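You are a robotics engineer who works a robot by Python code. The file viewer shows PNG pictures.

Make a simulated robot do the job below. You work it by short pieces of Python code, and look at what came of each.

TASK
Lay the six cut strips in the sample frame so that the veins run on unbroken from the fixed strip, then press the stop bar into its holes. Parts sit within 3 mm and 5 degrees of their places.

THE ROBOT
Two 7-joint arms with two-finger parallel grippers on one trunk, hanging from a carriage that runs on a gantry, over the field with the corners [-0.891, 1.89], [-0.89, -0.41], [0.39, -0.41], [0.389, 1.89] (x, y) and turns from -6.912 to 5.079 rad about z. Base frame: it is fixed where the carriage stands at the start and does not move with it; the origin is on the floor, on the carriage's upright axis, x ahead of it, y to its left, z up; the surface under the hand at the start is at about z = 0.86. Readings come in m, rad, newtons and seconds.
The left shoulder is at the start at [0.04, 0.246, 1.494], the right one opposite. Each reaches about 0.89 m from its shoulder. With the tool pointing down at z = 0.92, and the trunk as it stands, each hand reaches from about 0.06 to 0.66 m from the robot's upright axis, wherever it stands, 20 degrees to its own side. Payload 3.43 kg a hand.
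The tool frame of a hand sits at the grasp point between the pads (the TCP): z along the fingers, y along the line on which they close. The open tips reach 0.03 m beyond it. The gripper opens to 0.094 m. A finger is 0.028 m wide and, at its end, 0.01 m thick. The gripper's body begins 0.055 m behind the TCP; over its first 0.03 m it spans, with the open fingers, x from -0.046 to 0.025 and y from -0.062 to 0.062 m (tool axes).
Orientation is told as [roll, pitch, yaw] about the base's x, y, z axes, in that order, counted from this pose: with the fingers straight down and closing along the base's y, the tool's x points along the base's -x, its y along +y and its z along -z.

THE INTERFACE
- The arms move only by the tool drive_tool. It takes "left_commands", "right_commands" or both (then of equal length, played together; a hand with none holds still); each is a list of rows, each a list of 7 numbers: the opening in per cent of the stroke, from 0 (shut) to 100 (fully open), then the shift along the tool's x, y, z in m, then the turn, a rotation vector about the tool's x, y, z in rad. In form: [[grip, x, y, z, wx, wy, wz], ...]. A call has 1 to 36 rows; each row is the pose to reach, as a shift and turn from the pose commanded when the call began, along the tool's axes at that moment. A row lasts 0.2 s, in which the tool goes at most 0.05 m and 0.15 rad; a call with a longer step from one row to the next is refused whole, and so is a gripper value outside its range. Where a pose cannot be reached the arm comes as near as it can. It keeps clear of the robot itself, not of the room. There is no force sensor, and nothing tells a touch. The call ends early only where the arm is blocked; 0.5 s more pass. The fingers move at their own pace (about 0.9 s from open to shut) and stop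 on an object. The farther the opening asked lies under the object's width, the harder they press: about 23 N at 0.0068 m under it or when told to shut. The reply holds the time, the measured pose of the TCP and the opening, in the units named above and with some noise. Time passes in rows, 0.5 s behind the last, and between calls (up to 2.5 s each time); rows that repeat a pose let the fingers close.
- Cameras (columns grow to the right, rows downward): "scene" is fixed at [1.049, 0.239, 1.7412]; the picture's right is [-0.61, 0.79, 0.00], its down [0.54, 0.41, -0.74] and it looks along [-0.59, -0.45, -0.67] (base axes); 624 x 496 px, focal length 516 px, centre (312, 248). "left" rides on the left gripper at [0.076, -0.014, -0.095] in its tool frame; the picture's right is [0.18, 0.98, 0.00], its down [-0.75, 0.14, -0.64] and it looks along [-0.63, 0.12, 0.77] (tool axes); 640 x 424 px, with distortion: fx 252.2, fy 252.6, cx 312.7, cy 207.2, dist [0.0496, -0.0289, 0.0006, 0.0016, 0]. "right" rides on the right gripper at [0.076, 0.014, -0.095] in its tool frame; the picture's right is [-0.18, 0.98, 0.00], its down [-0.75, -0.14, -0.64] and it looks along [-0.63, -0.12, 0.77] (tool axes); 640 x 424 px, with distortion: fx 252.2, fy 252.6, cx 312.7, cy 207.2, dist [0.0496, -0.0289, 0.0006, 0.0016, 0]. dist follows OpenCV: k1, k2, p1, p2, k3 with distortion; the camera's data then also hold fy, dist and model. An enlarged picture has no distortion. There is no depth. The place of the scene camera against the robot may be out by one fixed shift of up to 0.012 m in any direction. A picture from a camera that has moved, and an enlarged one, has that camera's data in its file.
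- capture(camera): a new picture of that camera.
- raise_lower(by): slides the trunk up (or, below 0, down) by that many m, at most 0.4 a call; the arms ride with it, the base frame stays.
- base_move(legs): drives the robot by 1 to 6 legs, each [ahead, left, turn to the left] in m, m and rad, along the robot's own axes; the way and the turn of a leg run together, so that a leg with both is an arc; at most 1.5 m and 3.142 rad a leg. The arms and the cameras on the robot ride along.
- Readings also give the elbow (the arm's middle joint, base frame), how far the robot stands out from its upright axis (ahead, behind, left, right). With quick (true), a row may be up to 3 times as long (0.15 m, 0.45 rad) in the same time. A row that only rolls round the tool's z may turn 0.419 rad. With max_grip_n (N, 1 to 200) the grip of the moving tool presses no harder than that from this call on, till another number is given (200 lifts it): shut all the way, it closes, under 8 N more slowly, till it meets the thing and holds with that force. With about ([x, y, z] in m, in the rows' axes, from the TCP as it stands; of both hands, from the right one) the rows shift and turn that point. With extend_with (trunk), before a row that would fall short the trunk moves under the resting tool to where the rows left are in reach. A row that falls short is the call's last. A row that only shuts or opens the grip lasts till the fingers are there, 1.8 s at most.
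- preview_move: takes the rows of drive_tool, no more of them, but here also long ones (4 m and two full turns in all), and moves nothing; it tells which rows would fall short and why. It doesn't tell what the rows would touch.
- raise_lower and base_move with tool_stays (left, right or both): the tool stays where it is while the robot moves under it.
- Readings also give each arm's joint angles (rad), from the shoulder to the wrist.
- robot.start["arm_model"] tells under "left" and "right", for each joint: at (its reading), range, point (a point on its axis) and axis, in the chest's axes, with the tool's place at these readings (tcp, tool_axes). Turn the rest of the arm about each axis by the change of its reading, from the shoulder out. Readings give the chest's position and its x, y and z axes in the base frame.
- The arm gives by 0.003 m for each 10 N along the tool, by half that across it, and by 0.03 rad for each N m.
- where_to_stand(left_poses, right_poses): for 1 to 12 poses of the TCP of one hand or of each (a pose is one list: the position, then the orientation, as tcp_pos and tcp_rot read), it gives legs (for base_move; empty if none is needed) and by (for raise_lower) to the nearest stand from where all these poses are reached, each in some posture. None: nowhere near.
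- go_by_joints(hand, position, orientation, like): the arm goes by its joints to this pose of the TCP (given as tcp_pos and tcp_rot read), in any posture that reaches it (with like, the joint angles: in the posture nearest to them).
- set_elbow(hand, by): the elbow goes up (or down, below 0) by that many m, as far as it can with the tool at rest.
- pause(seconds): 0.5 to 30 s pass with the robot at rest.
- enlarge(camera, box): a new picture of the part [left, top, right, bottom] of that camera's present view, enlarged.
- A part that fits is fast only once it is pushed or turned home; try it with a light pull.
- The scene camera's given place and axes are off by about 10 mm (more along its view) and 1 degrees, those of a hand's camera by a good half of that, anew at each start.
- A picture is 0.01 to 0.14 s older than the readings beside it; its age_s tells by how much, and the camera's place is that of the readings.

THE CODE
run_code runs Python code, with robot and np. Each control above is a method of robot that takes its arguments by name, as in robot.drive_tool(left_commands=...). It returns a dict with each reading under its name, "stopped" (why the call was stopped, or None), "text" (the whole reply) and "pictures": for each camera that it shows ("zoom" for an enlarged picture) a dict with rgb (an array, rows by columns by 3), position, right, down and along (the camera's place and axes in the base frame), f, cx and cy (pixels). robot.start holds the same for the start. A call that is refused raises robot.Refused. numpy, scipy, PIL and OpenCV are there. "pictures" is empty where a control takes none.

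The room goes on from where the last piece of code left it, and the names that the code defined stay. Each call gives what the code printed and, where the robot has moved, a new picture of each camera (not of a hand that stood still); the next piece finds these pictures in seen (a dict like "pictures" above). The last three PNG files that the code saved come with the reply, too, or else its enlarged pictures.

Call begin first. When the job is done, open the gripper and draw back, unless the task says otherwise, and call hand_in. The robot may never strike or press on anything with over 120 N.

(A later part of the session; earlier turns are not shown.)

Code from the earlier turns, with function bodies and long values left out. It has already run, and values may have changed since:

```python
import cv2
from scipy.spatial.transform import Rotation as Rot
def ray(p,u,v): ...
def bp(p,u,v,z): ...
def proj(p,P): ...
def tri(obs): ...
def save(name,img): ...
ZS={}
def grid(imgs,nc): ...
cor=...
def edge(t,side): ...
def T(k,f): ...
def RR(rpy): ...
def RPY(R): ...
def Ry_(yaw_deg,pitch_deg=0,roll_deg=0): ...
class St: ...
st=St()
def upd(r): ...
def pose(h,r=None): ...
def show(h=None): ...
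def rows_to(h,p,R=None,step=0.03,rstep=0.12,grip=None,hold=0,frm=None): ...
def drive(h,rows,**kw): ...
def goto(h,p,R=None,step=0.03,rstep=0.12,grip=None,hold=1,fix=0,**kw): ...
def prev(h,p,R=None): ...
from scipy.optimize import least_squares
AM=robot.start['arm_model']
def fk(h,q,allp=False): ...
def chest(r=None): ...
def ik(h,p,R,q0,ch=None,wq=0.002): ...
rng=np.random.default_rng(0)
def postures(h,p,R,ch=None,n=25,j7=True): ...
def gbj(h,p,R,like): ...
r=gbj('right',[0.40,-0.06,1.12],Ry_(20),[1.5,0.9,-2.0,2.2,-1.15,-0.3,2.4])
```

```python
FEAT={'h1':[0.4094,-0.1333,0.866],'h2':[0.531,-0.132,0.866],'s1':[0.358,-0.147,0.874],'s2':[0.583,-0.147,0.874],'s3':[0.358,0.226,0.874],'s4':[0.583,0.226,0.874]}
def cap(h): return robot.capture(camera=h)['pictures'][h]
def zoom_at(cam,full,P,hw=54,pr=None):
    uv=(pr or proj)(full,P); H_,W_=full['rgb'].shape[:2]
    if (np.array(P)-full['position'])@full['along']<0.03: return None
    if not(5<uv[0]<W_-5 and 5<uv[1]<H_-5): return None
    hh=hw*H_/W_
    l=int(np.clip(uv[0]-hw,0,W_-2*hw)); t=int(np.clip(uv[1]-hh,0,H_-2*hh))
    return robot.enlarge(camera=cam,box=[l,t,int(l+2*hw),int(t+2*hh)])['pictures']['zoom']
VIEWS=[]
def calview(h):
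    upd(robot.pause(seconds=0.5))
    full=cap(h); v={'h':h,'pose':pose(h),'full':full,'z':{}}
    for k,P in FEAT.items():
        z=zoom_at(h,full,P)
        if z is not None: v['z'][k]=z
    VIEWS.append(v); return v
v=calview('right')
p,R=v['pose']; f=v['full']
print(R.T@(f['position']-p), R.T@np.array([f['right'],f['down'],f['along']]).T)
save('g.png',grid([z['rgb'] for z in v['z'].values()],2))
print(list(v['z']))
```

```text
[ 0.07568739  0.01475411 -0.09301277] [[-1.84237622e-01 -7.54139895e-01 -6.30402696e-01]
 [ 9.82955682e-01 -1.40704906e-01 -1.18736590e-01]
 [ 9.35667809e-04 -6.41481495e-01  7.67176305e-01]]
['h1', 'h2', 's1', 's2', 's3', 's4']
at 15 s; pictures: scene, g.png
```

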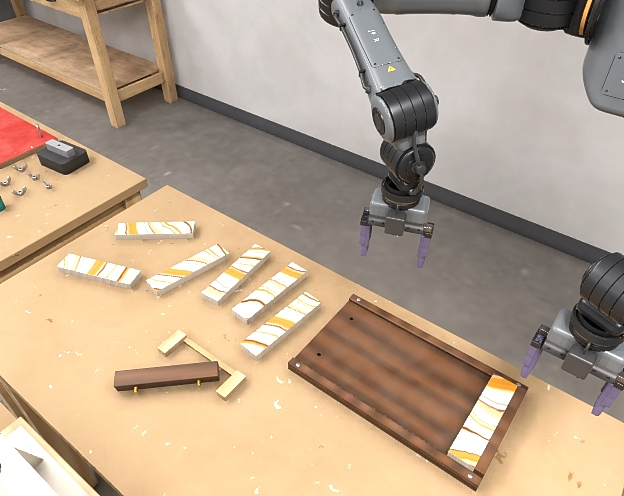

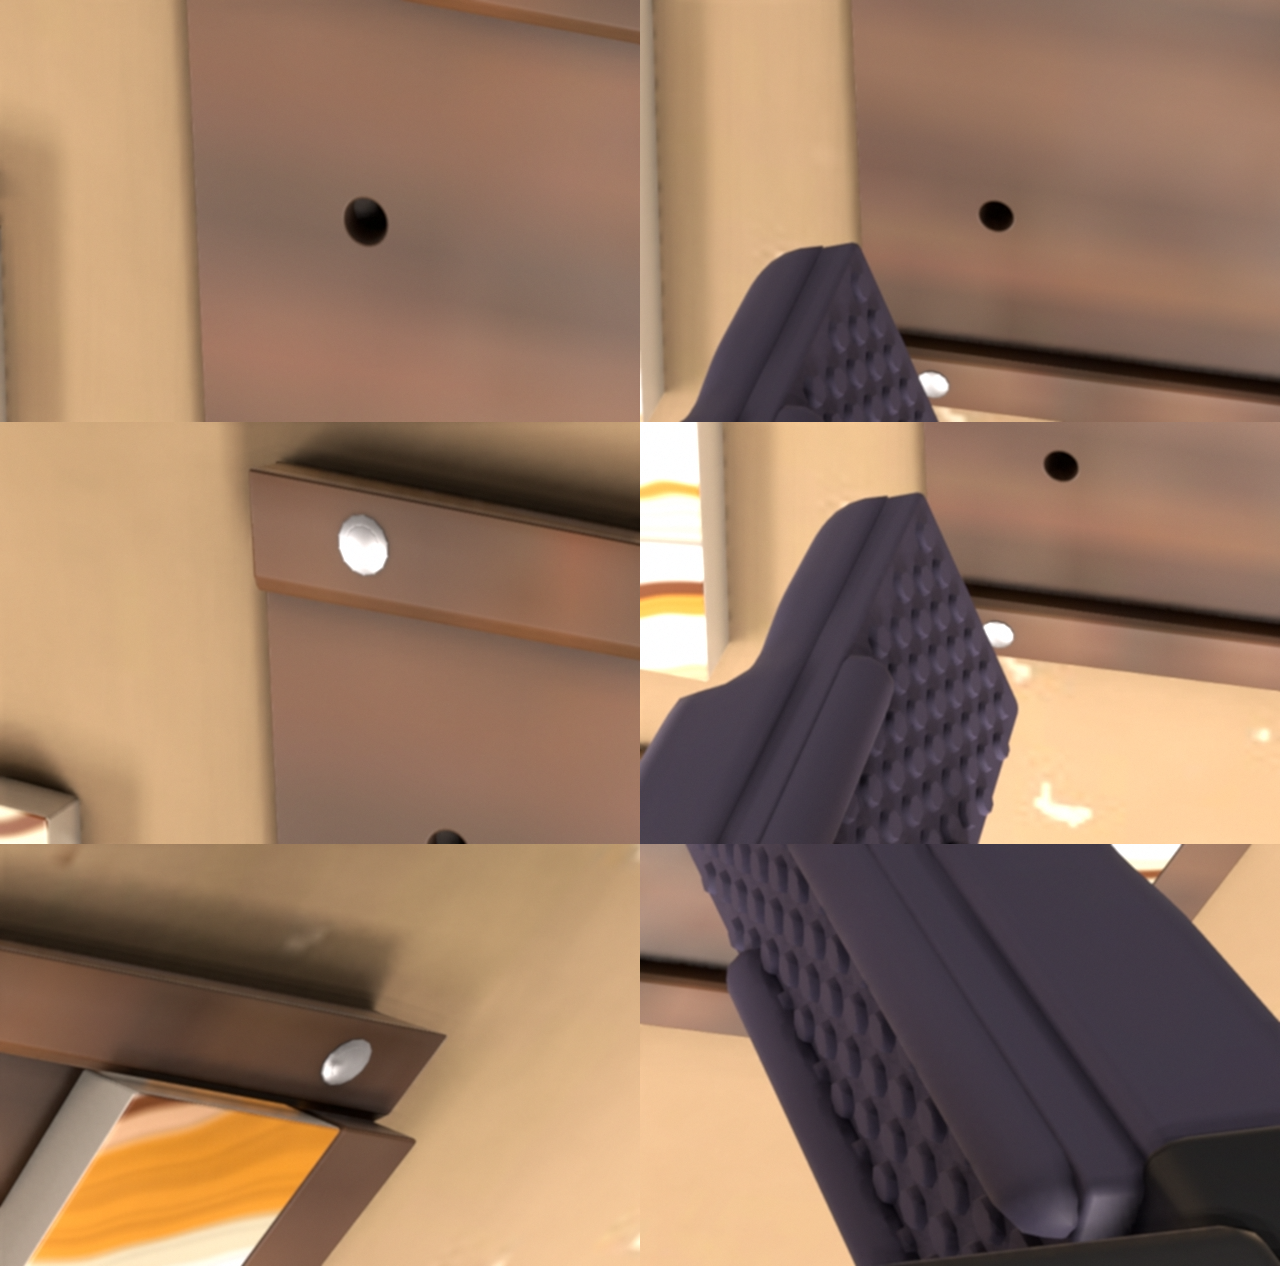

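```python
def Rt_(yaw,tx=0,ty=0): # yaw about base z, then tilt about tool's own x / y (deg)
    return Ry_(yaw)@Rot.from_euler('xy',np.radians([tx,ty])).as_matrix()
plan=[([0.40,-0.12,1.00],Rt_(10)),([0.42,-0.02,1.06],Rt_(10,0,-20)),([0.47,-0.13,1.02],Rt_(90)),([0.47,0.02,1.02],Rt_(100,15,-10)),([0.53,-0.10,1.02],Rt_(180)),([0.53,0.03,1.08],Rt_(190,0,-10)),([0.47,-0.05,1.00],Rt_(260))]
for p,R in plan:
    t=prev('right',p,R)
    if 'every row' not in t: print('skip',p,t); continue
    r=goto('right',p,R,step=0.04,rstep=0.14); show('right')
    v=calview('right'); print(list(v['z']))
save('g.png',grid([v['full']['rgb'] for v in VIEWS[1:]],2))
```

```text
right [ 0.3996 -0.118   1.0007] [-0.29  0.4  10.14] w 0.0939 q [1.325, 1.11, -2.035, 1.843, -0.934, -0.279, 2.061]
['h1', 'h2', 's1', 's2', 's4']
right [ 0.4214 -0.021   1.0605] [  0.4  -20.23   9.8 ] w 0.0939 q [1.325, 1.127, -1.977, 2.159, -0.761, -0.646, 2.18]
['h2', 's2', 's4']
right [ 0.469  -0.1313  1.0191] [ 0.11  0.23 89.95] w 0.0939 q [1.482, 0.984, -2.149, 1.655, -0.927, -0.101, 0.653]
['h1', 'h2', 's1', 's2', 's3', 's4']
right [0.4695 0.0202 1.0183] [-15.18  -9.91 100.04] w 0.0939 q [1.388, 0.915, -2.096, 1.892, -0.625, -0.342, 0.653]
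['s2', 's3', 's4']
off target [0.002  0.0013 0.0019] 0.006
time: 26.2
left_tcp_pos: [0.4788, 0.2807, 1.0995]
left_tcp_rot: [0.001, 0.001, -0.002]
left_width: 0.0942
left_joint angles: [0.257, -0.049, -0.592, 1.747, 0.25, -2.0, 0.358]
left_elbow: [0.1924, 0.463, 1.1709]
right_tcp_pos: [0.532, -0.0987, 1.0219]
right_tcp_rot: [0.002, -0.004, -3.137]
right_width: 0.0939
right_joint angles: [1.527, 0.78, -2.196, 1.47, -0.918, 0.033, -0.867]
right_elbow: [0.338
right [ 0.532  -0.0987  1.0219] [ 1.1000e-01 -2.3000e-01 -1.7974e+02] w 0.0939 q [1.527, 0.78, -2.196, 1.47, -0.918, 0.033, -0.867]
['h1', 'h2', 's1', 's2', 's3']
right [0.5298 0.0285 1.0802] [   0.     -9.8  -170.23] w 0.0939 q [1.592, 0.503, -2.1, 1.464, -1.178, 0.192, -0.784]
['h1', 'h2', 's1', 's3']
right [ 0.4703 -0.0486  1.0003] [  0.     0.11 -99.81] w 0.0939 q [1.44, 0.808, -2.154, 1.679, -0.902, -0.159, -2.128]
['h1', 'h2', 's1', 's2']
at 31 s; pictures: scene, right, g.png
```

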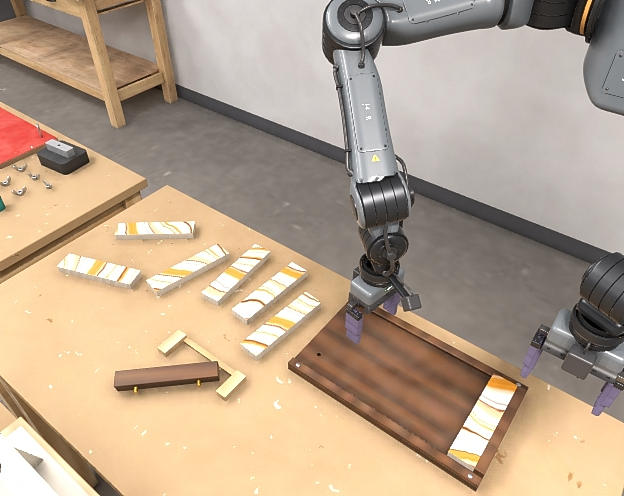

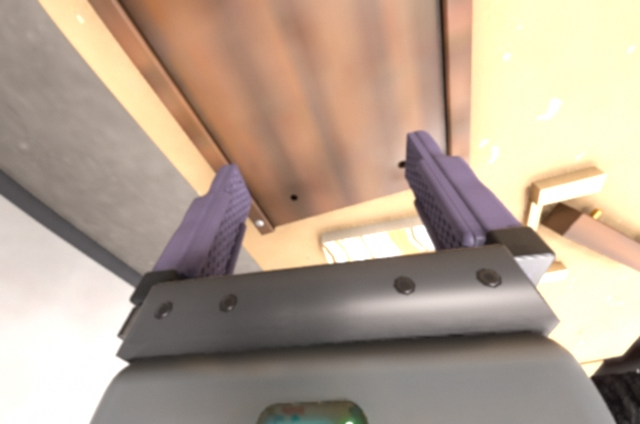

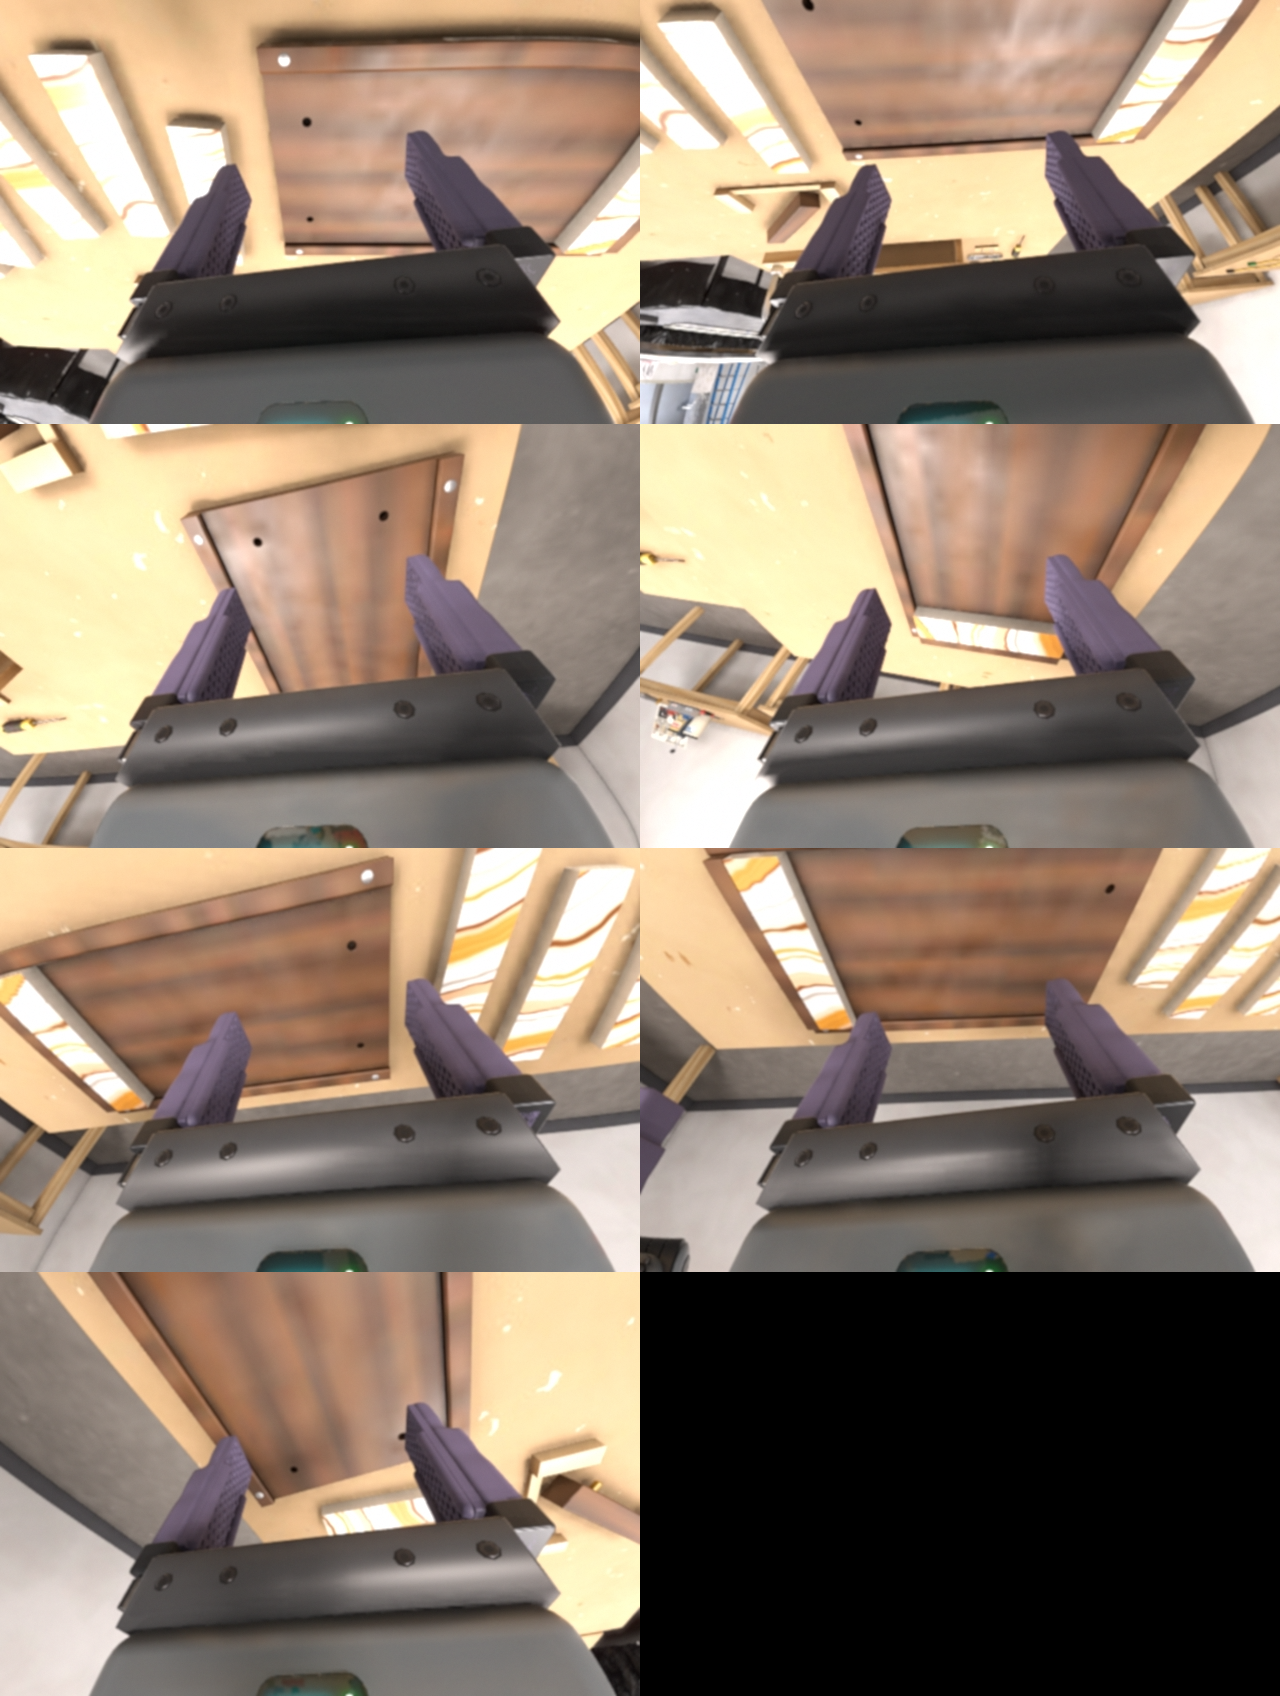

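```python
plan=[([0.50,0.08,1.05],Rt_(185,0,15)),([0.47,0.10,1.0],Rt_(100,0,10)),([0.44,0.10,1.04],Rt_(20,0,15))]
for p,R in plan:
    t=prev('right',p,R)
    if 'every row' not in t: print('skip',p,t); continue
    r=goto('right',p,R,step=0.04,rstep=0.14); show('right')
    v=calview('right'); print(list(v['z']))
def blob(z,uv,kind,rad=90):
    img=z['rgb'].astype(np.float32)
    g=img[...,2] if kind=='s' else img[...,0]
    g=cv2.GaussianBlur(g,(0,0),1.0)
    if kind=='s': m=((g>135)&(img[...,2]>0.86*img[...,0])&(img[...,1]>0.95*img[...,2]))
    else: m=(g<0.55*np.median(g[max(0,int(uv[1])-60):int(uv[1])+60,max(0,int(uv[0])-60):int(uv[0])+60]))
    n,lab,stt,cen=cv2.connectedComponentsWithStats(m.astype(np.uint8))
    best=None
    for i in range(1,n):
        if not 80<stt[i,4]<9000: continue
        cs,_=cv2.findContours((lab==i).astype(np.uint8),cv2.RETR_EXTERNAL,cv2.CHAIN_APPROX_NONE)
        c=max(cs,key=len)
        if len(c)<8: continue
        el=cv2.fitEllipse(c); a=np.pi*el[1][0]*el[1][1]/4
        if abs(cv2.contourArea(c)/a-1)>0.06 or min(el[1])/max(el[1])<0.3: continue
        d=np.hypot(el[0][0]-uv[0],el[0][1]-uv[1])
        if d<rad and (best is None or d<best[0]): best=(d,el)
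    return None if best is None else best[1]
def detect(views,pr=None):
    crops=[]
    for i,v in enumerate(views):
        v['obs']={}
        for k,z in v['z'].items():
            uv=proj(z,FEAT[k]); 
            if not(0<uv[0]<640 and 0<uv[1]<420): continue
            el=blob(z,uv,k[0],130)
            if el is None: continue
            v['obs'][k]=np.array(el[0]); 
            im=z['rgb'].copy(); cv2.ellipse(im,el,(0,255,0),1)
            c=cv2.getRectSubPix(im,(120,120),el[0]); cv2.putText(c,f'{i}{k}',(2,14),0,0.5,(255,255,0),1); crops.append(c)
    return crops
save('g.png',grid(detect(VIEWS),8))
```

```text
right [0.4985 0.079  1.0508] [-1.7000e-01  1.5070e+01 -1.7504e+02] w 0.0939 q [1.323, 0.677, -1.85, 1.834, -1.042, -0.52, -0.593]
['h1', 'h2', 's1', 's2', 's3', 's4']
right [0.471  0.1005 0.9985] [ 0.17 10.08 99.64] w 0.0939 q [1.274, 0.389, -1.909, 1.552, -1.269, -0.358, 1.028]
['s2', 's3', 's4']
right [0.439  0.0984 1.0416] [ 0.   14.61 20.05] w 0.0939 q [1.429, 0.414, -2.0, 1.618, -1.262, 0.042, 2.424]
['h1', 'h2', 's2', 's3', 's4']
at 40 s; pictures: scene, right, g.png
```

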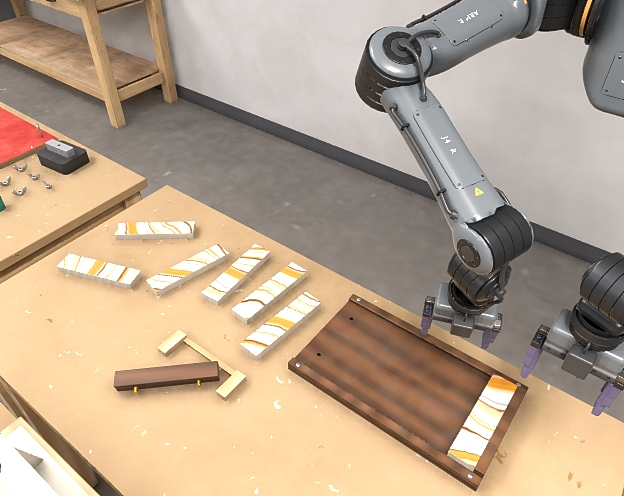

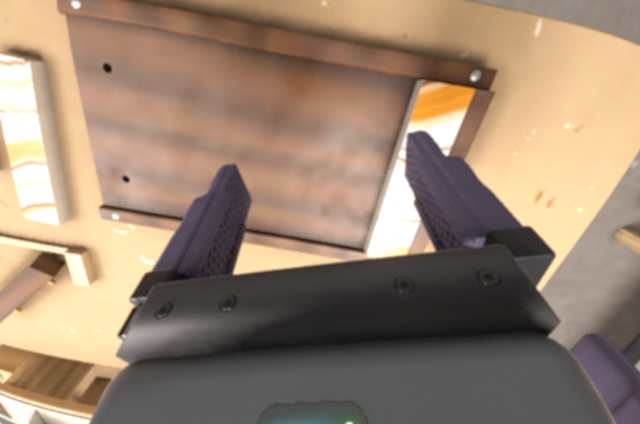

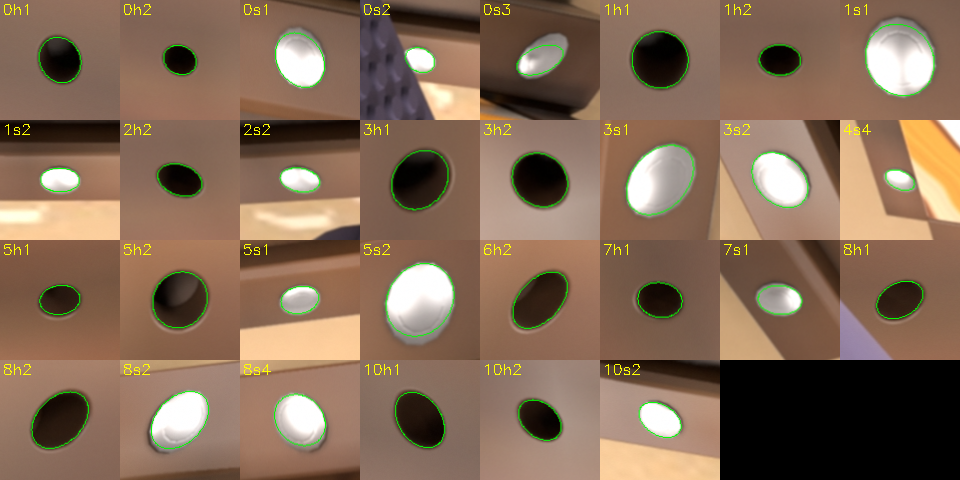

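```python
def camR(p): 
    M=np.array([p['right'],p['down'],p['along']]).T
    U,_,Vt=np.linalg.svd(M); return U@Vt
def corr(p,x):
    Rc=camR(p); Rn=Rc@Rot.from_rotvec(x[3:6]).as_matrix()
    q=dict(p); q['position']=np.array(p['position'])+Rc@x[:3]; q['right'],q['down'],q['along']=Rn.T
    if len(x)>6:
        q['f']=p['f']*(1+x[6])
        if 'fy' in p: q['fy']=p['fy']*(1+x[6])
    return q
for v in VIEWS:
    p,R=v['pose']; f=v['full']
    print((R.T@(f['position']-p)*1000).round(1), Rot.from_matrix(R.T@camR(f)).as_rotvec().round(4))
def bundle(views,fixpts=None,nf=6):
    keys=sorted({k for v in views for k in v['obs']})
    keys=[k for k in keys if sum(k in v['obs'] for v in views)>=2 or fixpts]
    def f(x):
        out=[]
        for v in views:
            for k,uv in v['obs'].items():
                if k not in keys: continue
                P=fixpts[k] if fixpts else x[nf+3*keys.index(k):nf+3+3*keys.index(k)]
                z=corr(v['z'][k],x[:nf])
                out+=list((proj(z,P)-uv)/z['f']*((P-z['position'])@z['along'])*1000)
        return np.array(out)
    x0=np.r_[np.zeros(nf),[] if fixpts else np.concatenate([FEAT[k] for k in keys])]
    s=least_squares(f,x0,loss='soft_l1',f_scale=0.4,x_scale=0.01)
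    cov=np.linalg.inv(s.jac.T@s.jac)*np.mean(s.fun**2)
    print('rms mm',np.sqrt(np.mean(s.fun**2)).round(3),'max',np.abs(s.fun).max().round(2))
    print('cam',s.x[:nf].round(4),'sd',np.sqrt(np.diag(cov))[:nf].round(4))
    pts={k:s.x[nf+3*i:nf+3+3*i] for i,k in enumerate(keys)} if not fixpts else fixpts
    for k in pts: print(k,np.round(pts[k],4))
    return s.x[:nf],pts,s
xr,PT,s=bundle(VIEWS)
print(s.fun.reshape(-1,2).round(1).tolist())
_=bundle(VIEWS,nf=7)
```

```text
[ 75.7  14.8 -93. ] [-0.5044 -0.6092  1.6762]
[ 75.9  13.9 -93.5] [-0.5057 -0.608   1.6778]
[ 76.   15.6 -94.2] [-0.5067 -0.6099  1.6771]
[ 75.6  14.  -94. ] [-0.5052 -0.6092  1.6764]
[ 75.5  14.3 -94.6] [-0.5069 -0.6098  1.6794]
[ 75.6  14.2 -95. ] [-0.5044 -0.6102  1.6788]
[ 75.2  13.2 -94.6] [-0.5074 -0.6101  1.6764]
[ 75.2  13.6 -94.3] [-0.5076 -0.6086  1.6764]
[ 76.3  13.5 -93.5] [-0.5076 -0.6071  1.6754]
[ 74.9  14.3 -94.9] [-0.5024 -0.6086  1.6772]
[ 76.2  16.7 -92.6] [-0.5073 -0.6103  1.6758]
rms mm 0.409 max 1.31
cam [-0.0022  0.0003 -0.0064 -0.0112 -0.0151  0.0049] sd [0.0005 0.0007 0.0008 0.0021 0.0013 0.0014]
h1 [ 0.409  -0.1296  0.8749]
h2 [ 0.529  -0.1299  0.8748]
s1 [ 0.3581 -0.1444  0.8844]
s2 [ 0.58   -0.1454  0.8833]
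s4 [0.5806 0.2233 0.8845]
[[0.1, 0.6], [0.5, 0.4], [-0.1, 0.2], [0.3, 0.6], [-0.1, 0.5], [0.2, 0.1], [0.0, 0.3], [0.2, 0.1], [-0.9, 0.3], [-0.7, 0.1], [0.3, -0.2], [0.3, -0.3], [0.7, 0.0], [0.0, -0.4], [-0.2, -0.1], [0.2, -0.4], [0.0, 0.0], [0.3, -0.3], [-0.0, 0.1], [0.2, -0.4], [-1.1, -0.4], [-1.3, -0.3], [-0.5, 0.2], [-0.3, 0.2], [0.0, -0.2], [-0.1, 0.2], [-0.6, -0.0], [-0.0, -0.6], [0.3, -0.6]]
rms mm 0.399 max 1.3
cam [-0.002   0.0004 -0.0087 -0.0112 -0.0158  0.0047  0.0078] sd [0.0005 0.0007 0.0018 0.0019 0.0013 0.0014 0.0057]
h1 [ 0.409  -0.1296  0.875 ]
h2 [ 0.5291 -0.1299  0.8749]
s1 [ 0.358  -0.1445  0.8843]
s2 [ 0.5803 -0.1455  0.8833]
s4 [0.5807 0.2236 0.8844]
at 40 s; pictures: none, as the robot has not moved
```

```python
import copy
Rm=Rot.from_rotvec([-0.506,-0.6092,1.677]).as_matrix(); tm=np.array([0.076,0.014,-0.095])
def alt(v,mode):
    w=dict(v); w['z']={}
    if mode=='tcp': p,R=v['pose']
    for k,z in v['z'].items():
        q=dict(z); q['position']=p+R@tm; q['right'],q['down'],q['along']=(R@Rm).T; w['z'][k]=q
    return w
_=bundle([alt(v,'tcp') for v in VIEWS])
print(_[2].fun.reshape(-1,2).round(1).tolist())
for i in range(3):
    upd(robot.pause(seconds=3)); f=cap('right'); p,R=pose('right'); print(p,f['position'],f['along'],st.r['chest position'],st.r['right_joint angles'])
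```

```text
rms mm 0.354 max 0.78
cam [-0.0045 -0.0013 -0.0019 -0.0092 -0.0066  0.0046] sd [0.0004 0.0007 0.0008 0.0017 0.0013 0.0014]
h1 [ 0.4099 -0.1296  0.873 ]
h2 [ 0.5294 -0.1294  0.8732]
s1 [ 0.3594 -0.1446  0.8816]
s2 [ 0.5798 -0.1444  0.8818]
s4 [0.5798 0.2233 0.8812]
[[-0.2, 0.2], [-0.0, 0.3], [-0.2, -0.1], [-0.2, 0.4], [0.4, 0.4], [0.4, 0.5], [0.6, 0.2], [0.5, 0.4], [-0.6, -0.5], [-0.5, -0.4], [0.1, -0.3], [-0.2, -0.0], [-0.0, -0.3], [-0.5, 0.1], [-0.1, -0.0], [-0.1, 0.0], [0.1, -0.1], [-0.2, -0.3], [0.3, 0.2], [-0.1, 0.5], [-0.4, 0.5], [-0.5, 0.4], [0.1, -0.6], [0.1, -0.3], [-0.1, -0.0], [-0.0, 0.1], [0.5, -0.8], [0.6, -0.5], [0.6, -0.4]]
[0.4391 0.0983 1.0416] [0.3864 0.0968 1.1505] [ 0.4308  0.0325 -0.9018] [0.0407, 0.2509, 1.4927] [1.429, 0.414, -2.0, 1.616, -1.262, 0.044, 2.421]
[0.4391 0.0983 1.0415] [0.3864 0.0968 1.1505] [ 0.4308  0.0324 -0.9018] [0.0407, 0.2509, 1.4927] [1.429, 0.414, -2.0, 1.616, -1.262, 0.044, 2.421]
[0.4391 0.0983 1.0415] [0.3864 0.0968 1.1505] [ 0.4308  0.0324 -0.9018] [0.0407, 0.2509, 1.4927] [1.429, 0.414, -2.0, 1.616, -1.262, 0.044, 2.421]
at 49 s; pictures: scene
```

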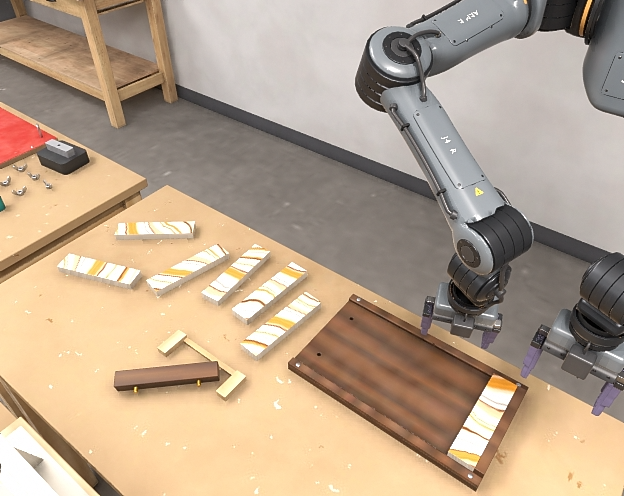

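```python
MOUNT={'right':(np.array([0.076,0.014,-0.095]),Rm)}
def avgcam(z,h,ps):
    p,R=ps; t,M=MOUNT[h]
    q=dict(z); q['position']=(p+R@t+z['position'])/2
    q['right'],q['down'],q['along']=Rot.from_matrix([R@M,camR(z)]).mean().as_matrix().T
    return q
def avgview(v):
    w=dict(v); w['z']={k:avgcam(z,v['h'],v['pose']) for k,z in v['z'].items()}; return w
xr,PT,s=bundle([avgview(v) for v in VIEWS])
XC={'right':xr}
def fixcam(z,h,ps=None):
    return corr(avgcam(z,h,ps or pose(h)),XC[h])
def ortho(p,x0,x1,y0,y1,z,res=0.0002,gridmm=0):
    xs=np.arange(x0,x1,res); ys=np.arange(y0,y1,res)
    X,Y=np.meshgrid(xs,ys,indexing='ij'); P=np.stack([X,Y,np.full_like(X,z)],-1)
    uv=proj(p,P).astype(np.float32)
    im=cv2.remap(p['rgb'],uv[...,0],uv[...,1],cv2.INTER_LINEAR)
    if gridmm:
        g=gridmm/1000
        for x in np.arange(np.ceil(x0/g)*g,x1,g):
            i=int(round((x-x0)/res)); cv2.line(im,(0,i),(8,i),(0,255,0),1); cv2.putText(im,f'{x*1000:.0f}',(10,i+4),0,0.38,(0,255,0),1)
        for y in np.arange(np.ceil(y0/g)*g,y1,g):
            j=int(round((y-y0)/res)); cv2.line(im,(j,0),(j,8),(0,255,0),1); cv2.putText(im,f'{y*1000:.0f}',(j-12,20),0,0.38,(0,255,0),1)
    return im
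ims=[]
for i,k in [(0,'s3'),(10,'s3'),(8,'s4'),(8,'s3'),(4,'s4'),(9,'s4')]:
    v=VIEWS[i]; ims.append(v['z'][k]['rgb'])
save('g.png',grid(ims,2))
```

```text
rms mm 0.309 max 0.89
cam [-0.0033 -0.0005 -0.0041 -0.01   -0.0111  0.0049] sd [0.0003 0.0005 0.0005 0.0014 0.0009 0.001 ]
h1 [ 0.4094 -0.1296  0.8739]
h2 [ 0.5292 -0.1297  0.8739]
s1 [ 0.3588 -0.1445  0.8829]
s2 [ 0.5799 -0.1449  0.8825]
s4 [0.5803 0.2233 0.8827]
at 49 s; pictures: g.png
```

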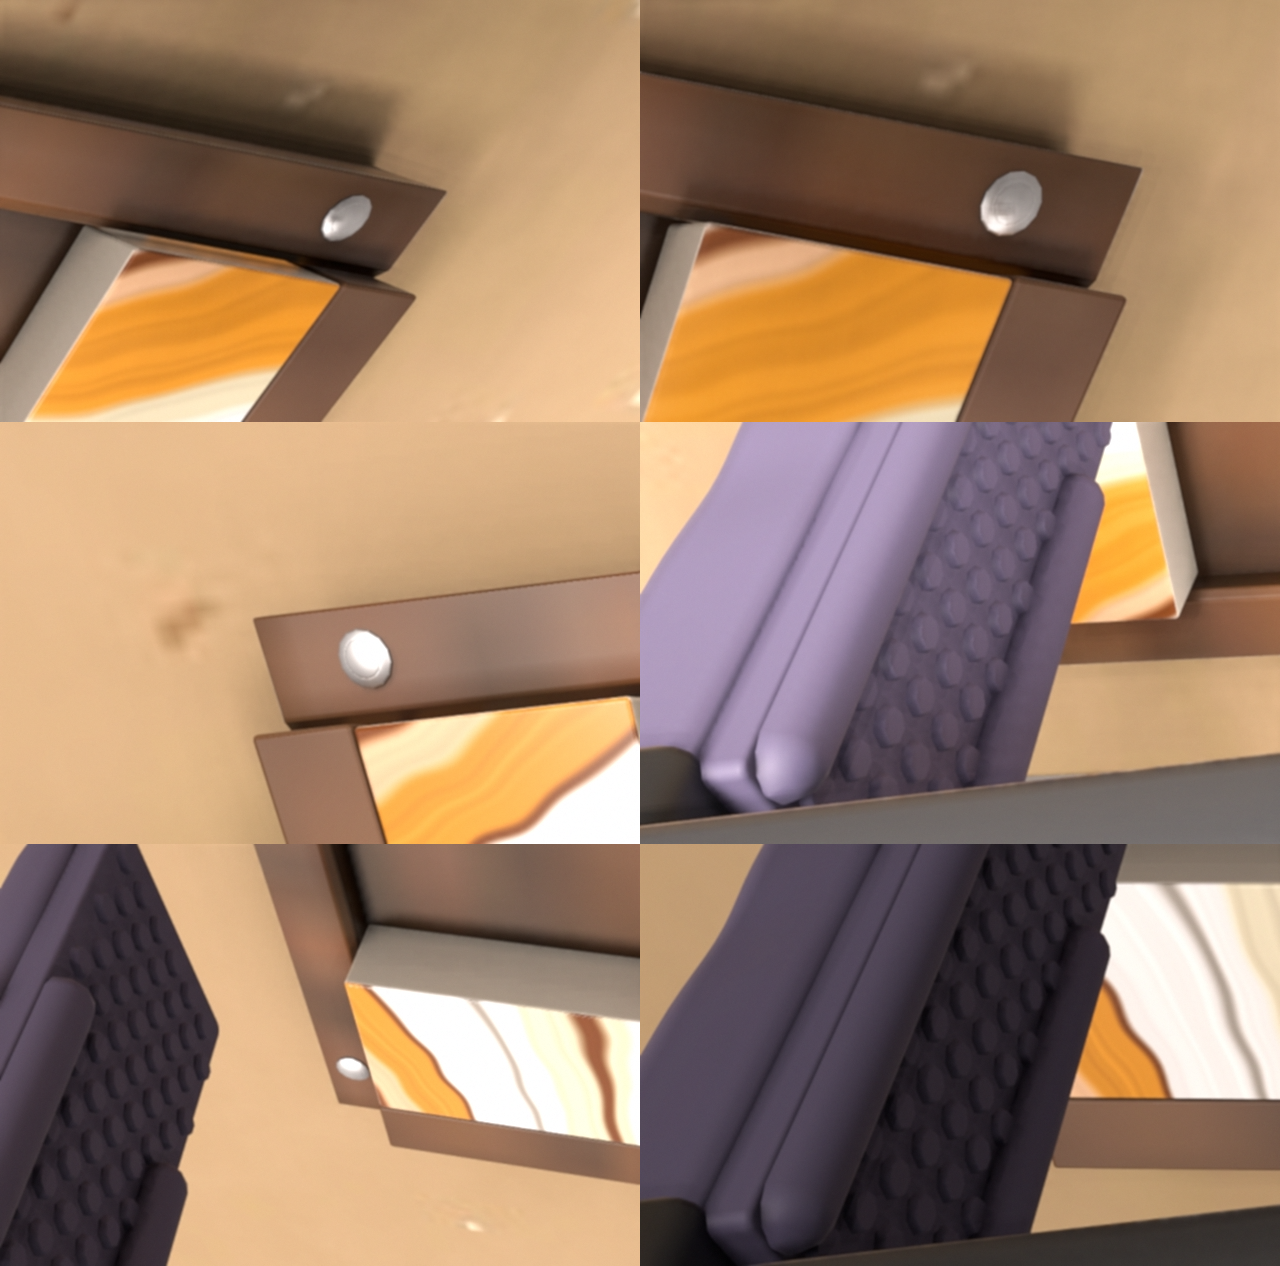

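```python
def VZ(i,k): v=VIEWS[i]; return fixcam(v['z'][k],v['h'],v['pose'])
np.set_printoptions(suppress=True,precision=4)
print('near,-y top',tri([(VZ(0,'s3'),135,251),(VZ(10,'s3'),707-640,224),(VZ(8,'s3'),1176-640,616-422)]))
print('near,-y bottom',tri([(VZ(0,'s3'),86,227),(VZ(10,'s3'),680-640,224),(VZ(8,'s3'),1197-640,573-422)]))
print('near,+y top',tri([(VZ(0,'s3'),340,285),(VZ(10,'s3'),1012-640,279)]))
print('far,-y top',tri([(VZ(8,'s4'),630,698-422),(VZ(4,'s4'),347,984-844)]))
print('far,+y top',tri([(VZ(8,'s4'),356,728-422),(VZ(4,'s4'),381,1106-844)]))
print('rail corner near',tri([(VZ(0,'s3'),447,191),(VZ(10,'s3'),1142-640,169)]))
print('rail corner far',tri([(VZ(8,'s4'),254,619-422),(VZ(4,'s4'),339,1103-844)]))
print('far bottom',bp(VZ(4,'s4'),369,926-844,0.874))
save('g.png',grid([VIEWS[i]['z'][k]['rgb'] for i,k in [(1,'s1'),(3,'s1'),(5,'s2'),(3,'s2'),(1,'s2'),(5,'s1')]],2))
```

```text
near,-y top (array([0.3705, 0.1758, 0.8935]), [array([ 2.3, -1.1]), array([-0.6,  1.8]), array([ 1.1, -0.5])])
near,-y bottom (array([0.3702, 0.1762, 0.8757]), [array([ 4.2, -1.9]), array([-7. ,  1.1]), array([-2.3, -0.6])])
near,+y top (array([0.3701, 0.2232, 0.8931]), [array([ 1.3, -0.8]), array([-1.4,  1.2])])
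far,-y top (array([0.5687, 0.1755, 0.8932]), [array([-0.9,  2.9]), array([-1.8, -1.1])])
far,+y top (array([0.569 , 0.2226, 0.8935]), [array([-0.6,  2. ]), array([-1.1, -0.7])])
rail corner near (array([0.3517, 0.2413, 0.882 ]), [array([ 0.6, -0.3]), array([-0.6,  0.5])])
rail corner far (array([0.5875, 0.2405, 0.8826]), [array([-0.3,  1.2]), array([-0.6, -0.4])])
far bottom [0.5695 0.1773 0.874 ]
at 49 s; pictures: g.png
```

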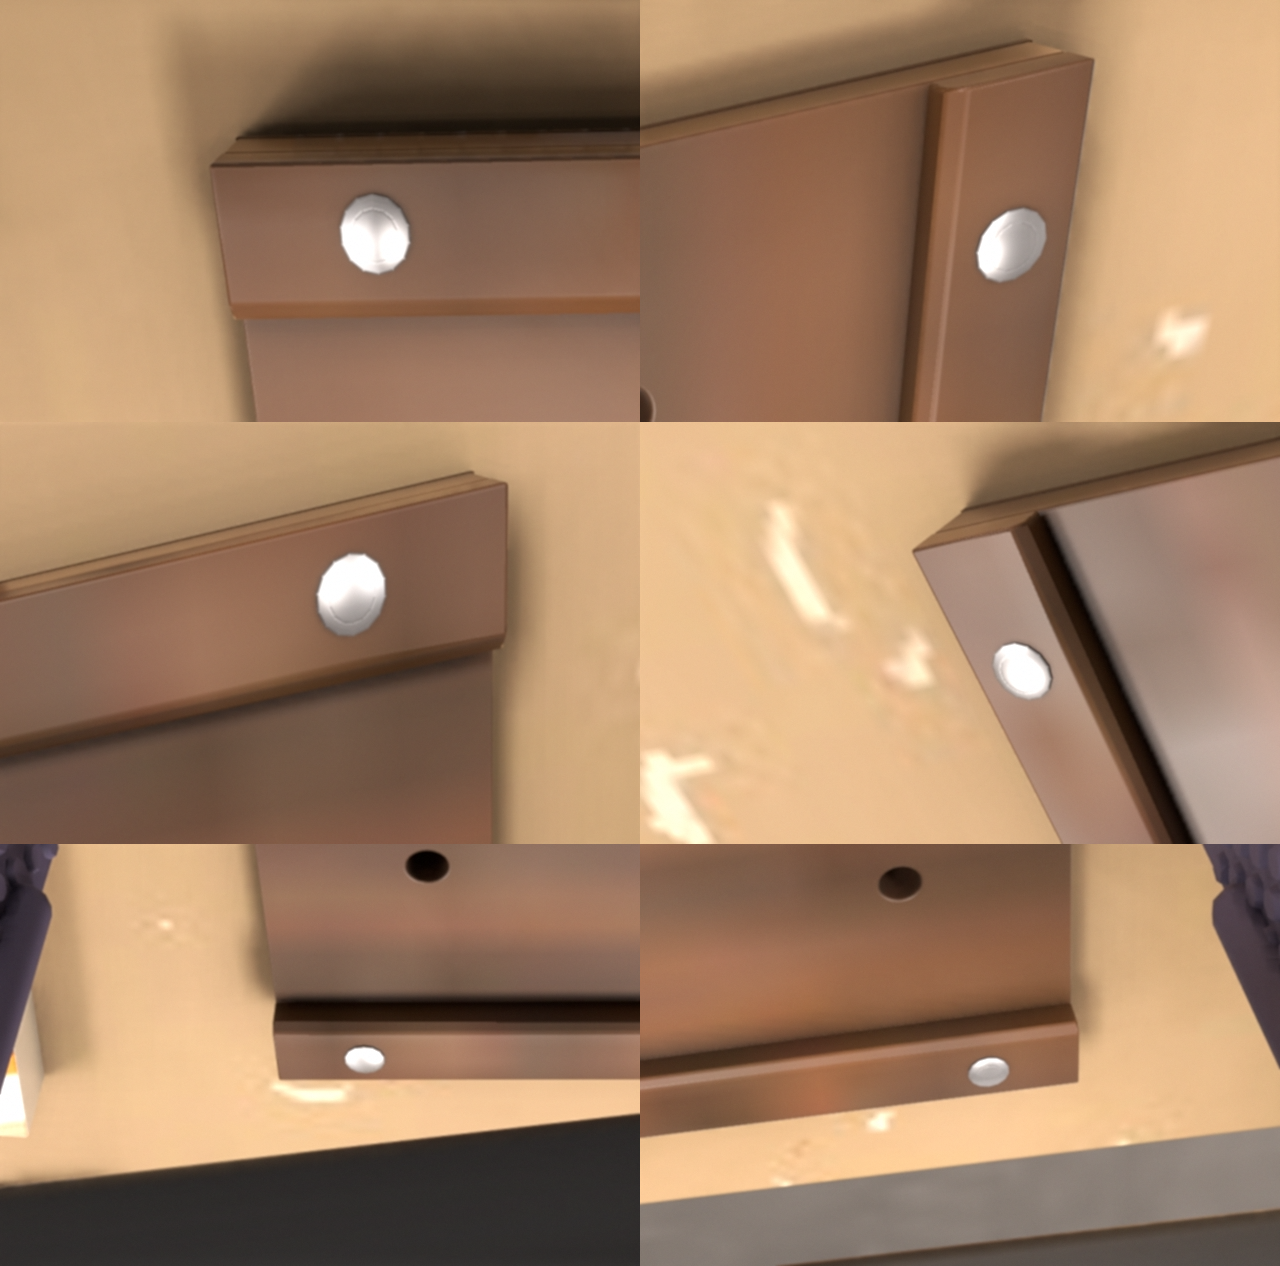

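```python
print('near rail outer top',tri([(VZ(1,'s1'),212,166),(VZ(3,'s1'),1094-640,59)]))
print('near outer bottom',tri([(VZ(1,'s1'),239,137),(VZ(3,'s1'),1029-640,41)]))
print('near rail inner floor',tri([(VZ(3,'s1'),930-640,83),(VZ(5,'s1'),1069-640,1004-844)]))
print('near rail chamfer low',tri([(VZ(1,'s1'),234,319),(VZ(3,'s1'),945-640,91),(VZ(5,'s1'),1076-640,1019-844)]))
print('far rail outer top',tri([(VZ(5,'s2'),507,484-422),(VZ(3,'s2'),914-640,551-422),(VZ(1,'s2'),279,1078-844)]))
print('far outer bottom',tri([(VZ(5,'s2'),472,472-422),(VZ(3,'s2'),964-640,511-422)]))
print('far rail inner floor',tri([(VZ(3,'s2'),1042-640,514-422),(VZ(1,'s2'),279,999-844)]))
print('far rail chamfer low',tri([(VZ(5,'s2'),501,647-422),(VZ(3,'s2'),1027-640,526-422),(VZ(1,'s2'),274,1020-844)]))
```

```text
near rail outer top (array([ 0.3508, -0.164 ,  0.8816]), [array([1.2, 0.8]), array([ 1. , -1.4])])
near outer bottom (array([ 0.3506, -0.1639,  0.8611]), [array([1.7, 1.1]), array([ 1.3, -1.9])])
near rail inner floor (array([ 0.3687, -0.1639,  0.8754]), [array([1.1, 1.6]), array([ 0.8, -0.8])])
near rail chamfer low (array([ 0.3684, -0.1641,  0.8802]), [array([2. , 1.7]), array([ 1.9, -3.2]), array([-0.4,  0. ])])
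far rail outer top (array([ 0.5871, -0.1646,  0.8817]), [array([-0.2,  1.2]), array([-1.3, -2.4]), array([1.4, 0.4])])
far outer bottom (array([ 0.5873, -0.1644,  0.8616]), [array([-1.3,  1.3]), array([-1.2, -0.9])])
far rail inner floor (array([ 0.5695, -0.1639,  0.8737]), [array([ 0.2, -1.2]), array([0.7, 0.5])])
far rail chamfer low (array([ 0.5696, -0.1643,  0.8799]), [array([-1. ,  0.9]), array([-0.5, -3.3]), array([1.4, 1. ])])
at 49 s; pictures: none, as the robot has not moved
```

```python
FEAT.update({k:list(v) for k,v in PT.items()}); FEAT['s3']=[0.3593,0.2237,0.8828]
ZT=0.861; ZF=0.874
r=goto('right',[0.44,-0.05,1.10],Ry_(10),step=0.04,rstep=0.14)
full=cap('scene'); sv={'h':'scene','z':{}}
for k,P in FEAT.items(): sv['z'][k]=zoom_at('scene',full,P,52)
save('g.png',grid(detect([sv]),6)); print(sv['obs'])
xs,_,s=bundle([sv],fixpts={k:np.array(v) for k,v in FEAT.items()})
```

```text
{'h1': array([284.498 , 276.1931]), 'h2': array([287.6982, 274.6411]), 's2': array([286.0529, 277.4954]), 's4': array([282.4106, 382.6621])}
rms mm 0.109 max 0.21
cam [ 0.0003 -0.0041 -0.0035  0.0041  0.0087  0.0013] sd [0.0023 0.0014 0.0003 0.0013 0.0019 0.0011]
h1 [ 0.4094 -0.1296  0.8739]
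h2 [ 0.5292 -0.1297  0.8739]
s1 [ 0.3588 -0.1445  0.8829]
s2 [ 0.5799 -0.1449  0.8825]
s3 [0.3593 0.2237 0.8828]
s4 [0.5803 0.2233 0.8827]
at 51 s; pictures: scene, right, g.png
```

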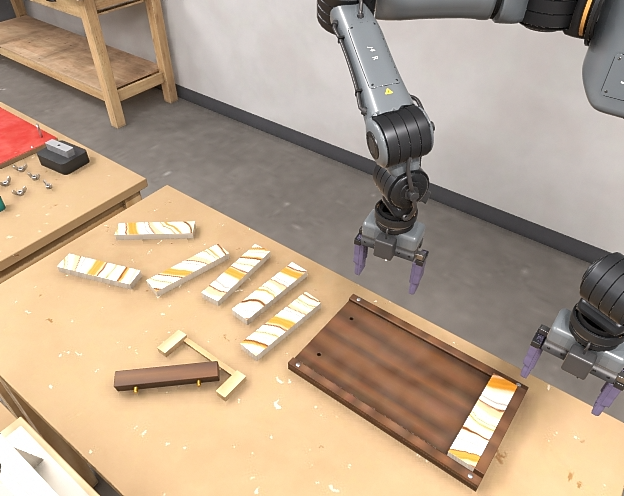

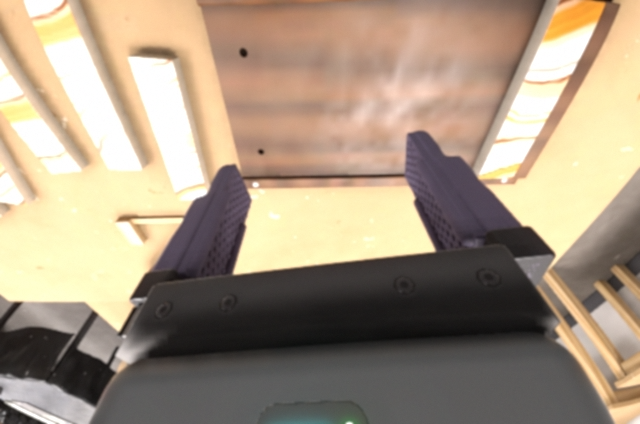

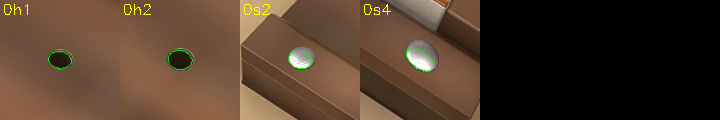

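```python
SOBS=[(sv['z']['h1'],sv['obs']['h1']+[0,-0.5],FEAT['h1']),(sv['z']['h2'],sv['obs']['h2']+[0,-0.5],FEAT['h2']),
(sv['z']['s2'],sv['obs']['s2']+[1.5,-1],FEAT['s2']),(sv['z']['s4'],sv['obs']['s4']+[2,-4],FEAT['s4']),
(ZS['X'],(353,16),[0.3704,0.1757,0.8935]),(ZS['X'],(467,77),[0.3702,0.2230,0.8935]),(ZS['X'],(263,461),[0.569,0.2228,0.8935]),(ZS['X'],(139,385),[0.5688,0.1755,0.8935]),(ZS['X'],(519,82),[0.3516,0.2412,0.882])]
def scal():
    def f(x):
        out=[]
        for z,uv,P in SOBS:
            z=corr(z,x); P=np.array(P); out+=list((proj(z,P)-uv)/z['f']*((P-z['position'])@z['along'])*1000)
        return np.r_[out,x[:3]/0.03]
    s=least_squares(f,np.zeros(6),x_scale=0.01); print(s.x,s.fun.round(2)); return s.x
xs=scal()
STR={}
def rectpose(P):
    d=(P[2]+P[3]-P[0]-P[1])/2
    return np.r_[P.mean(0)[:2],np.degrees(np.arctan2(d[1],d[0]))]
for k,c in cor.items():
    P=np.array([bp(corr(ZS[k],xs),u,v,0.8805 if k!='X' else 0.8935) for u,v in c]); STR[k]=rectpose(P)
    print(k,STR[k],'w',np.linalg.norm(P[0]-P[1]).round(4),np.linalg.norm(P[2]-P[3]).round(4),'l',np.linalg.norm(P[1]-P[2]).round(4),np.linalg.norm(P[0]-P[3]).round(4))
```

```text
[-0.0032  0.0016 -0.0036  0.0091  0.0114 -0.0007] [ 0.19  0.22  0.07  0.12 -0.18 -0.22  0.14  0.64  0.39 -0.29 -0.35 -0.69
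 -0.4   0.23  0.34 -0.49 -0.21  0.5  -0.11  0.05 -0.12]
A [ 0.5124 -0.2399 -5.2573] w 0.0469 0.0471 l 0.1983 0.1986
B [ 0.4538 -0.3225 -3.4077] w 0.0472 0.0467 l 0.1977 0.199
C [ 0.4563 -0.4245  4.1257] w 0.048 0.0481 l 0.1974 0.1982
D [  0.5156  -0.5279 -11.8053] w 0.0472 0.0472 l 0.1986 0.1981
E [  0.4689  -0.7034 -50.4737] w 0.0473 0.0469 l 0.1988 0.1983
F [  0.651   -0.6929 -69.8934] w 0.0464 0.0474 l 0.1974 0.197
X [ 0.4699  0.1994 -0.089 ] w 0.0481 0.0476 l 0.1978 0.1985
at 51 s; pictures: none, as the robot has not moved
```

```python
q=[1.4,0.9,-2.0,1.9,-1.1,-0.2,1.0]
for h in ['left','right']:
    P,R=fk(h,q); print(h,P,RPY(R))
c,_=chest()
pl=c*[1,1,0]+[0.36,0.40,1.15]
for q,mg in postures('left',pl,Ry_(-60),None,15): print(q.round(2),round(mg,2))
```

```text
left [ 0.3701  0.2757 -0.458 ] [-0.0831 -0.0103 -1.5308]
right [ 0.3701 -0.2758 -0.4581] [ 0.083  -0.0102  1.5306]
[-0.75  2.12  0.21  2.13 -0.85  0.04  1.37] 0.38
[ 2.02 -0.22  2.35  2.14  0.79  0.06  1.9 ] 0.18
[ 1.74  1.34 -2.02  2.09 -1.31 -0.1   1.25] 0.16
at 51 s; pictures: none, as the robot has not moved
```

```python
pl=c*[1,1,0]+[0.36,0.34,1.13]
r=gbj('left',pl,Ry_(-60),[1.6,1.1,-2.0,2.1,-1.2,-0.15,1.3]); show()
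def base_to(x,y,**kw):
    c,Rc=chest(); d=Rc.T@np.array([x-c[0],y-c[1],0])
    r=upd(robot.base_move(legs=[[float(d[0]),float(d[1]),0.0]],**kw)); print('chest',r['chest position'],r['robot x, y, heading']); return r
base_to(0.04,0.15)
r=goto('right',[0.42,-0.33,1.03],Ry_(-3.4),step=0.04,rstep=0.14); show()
```

```text
ik [ 1.67  1.19 -2.02  2.14 -1.25 -0.16  1.44] 0.0 0.22
left [0.402  0.5924 1.1291] [  0.11  -0.11 -60.1 ] w 0.0942 q [1.548, 1.201, -1.902, 2.119, -1.267, -0.188, 1.414]
right [ 0.4394 -0.0481  1.1004] [-0.06  0.06  9.68] w 0.0939 q [1.573, 0.977, -2.021, 1.974, -1.155, -0.171, 2.363]
chest [0.0387, 0.1535, 1.4981] [0.0386, 0.1525, -0.001]
left [0.401  0.4921 1.1293] [  0.11  -0.11 -60.1 ] w 0.0942 q [1.538, 1.196, -1.908, 2.11, -1.253, -0.197, 1.408]
right [ 0.4209 -0.3297  1.0317] [ 0.17 -0.11 -3.38] w 0.0939 q [1.407, 1.26, -2.046, 1.66, -0.942, -0.099, 2.007]
at 58 s; pictures: scene, right, left
```

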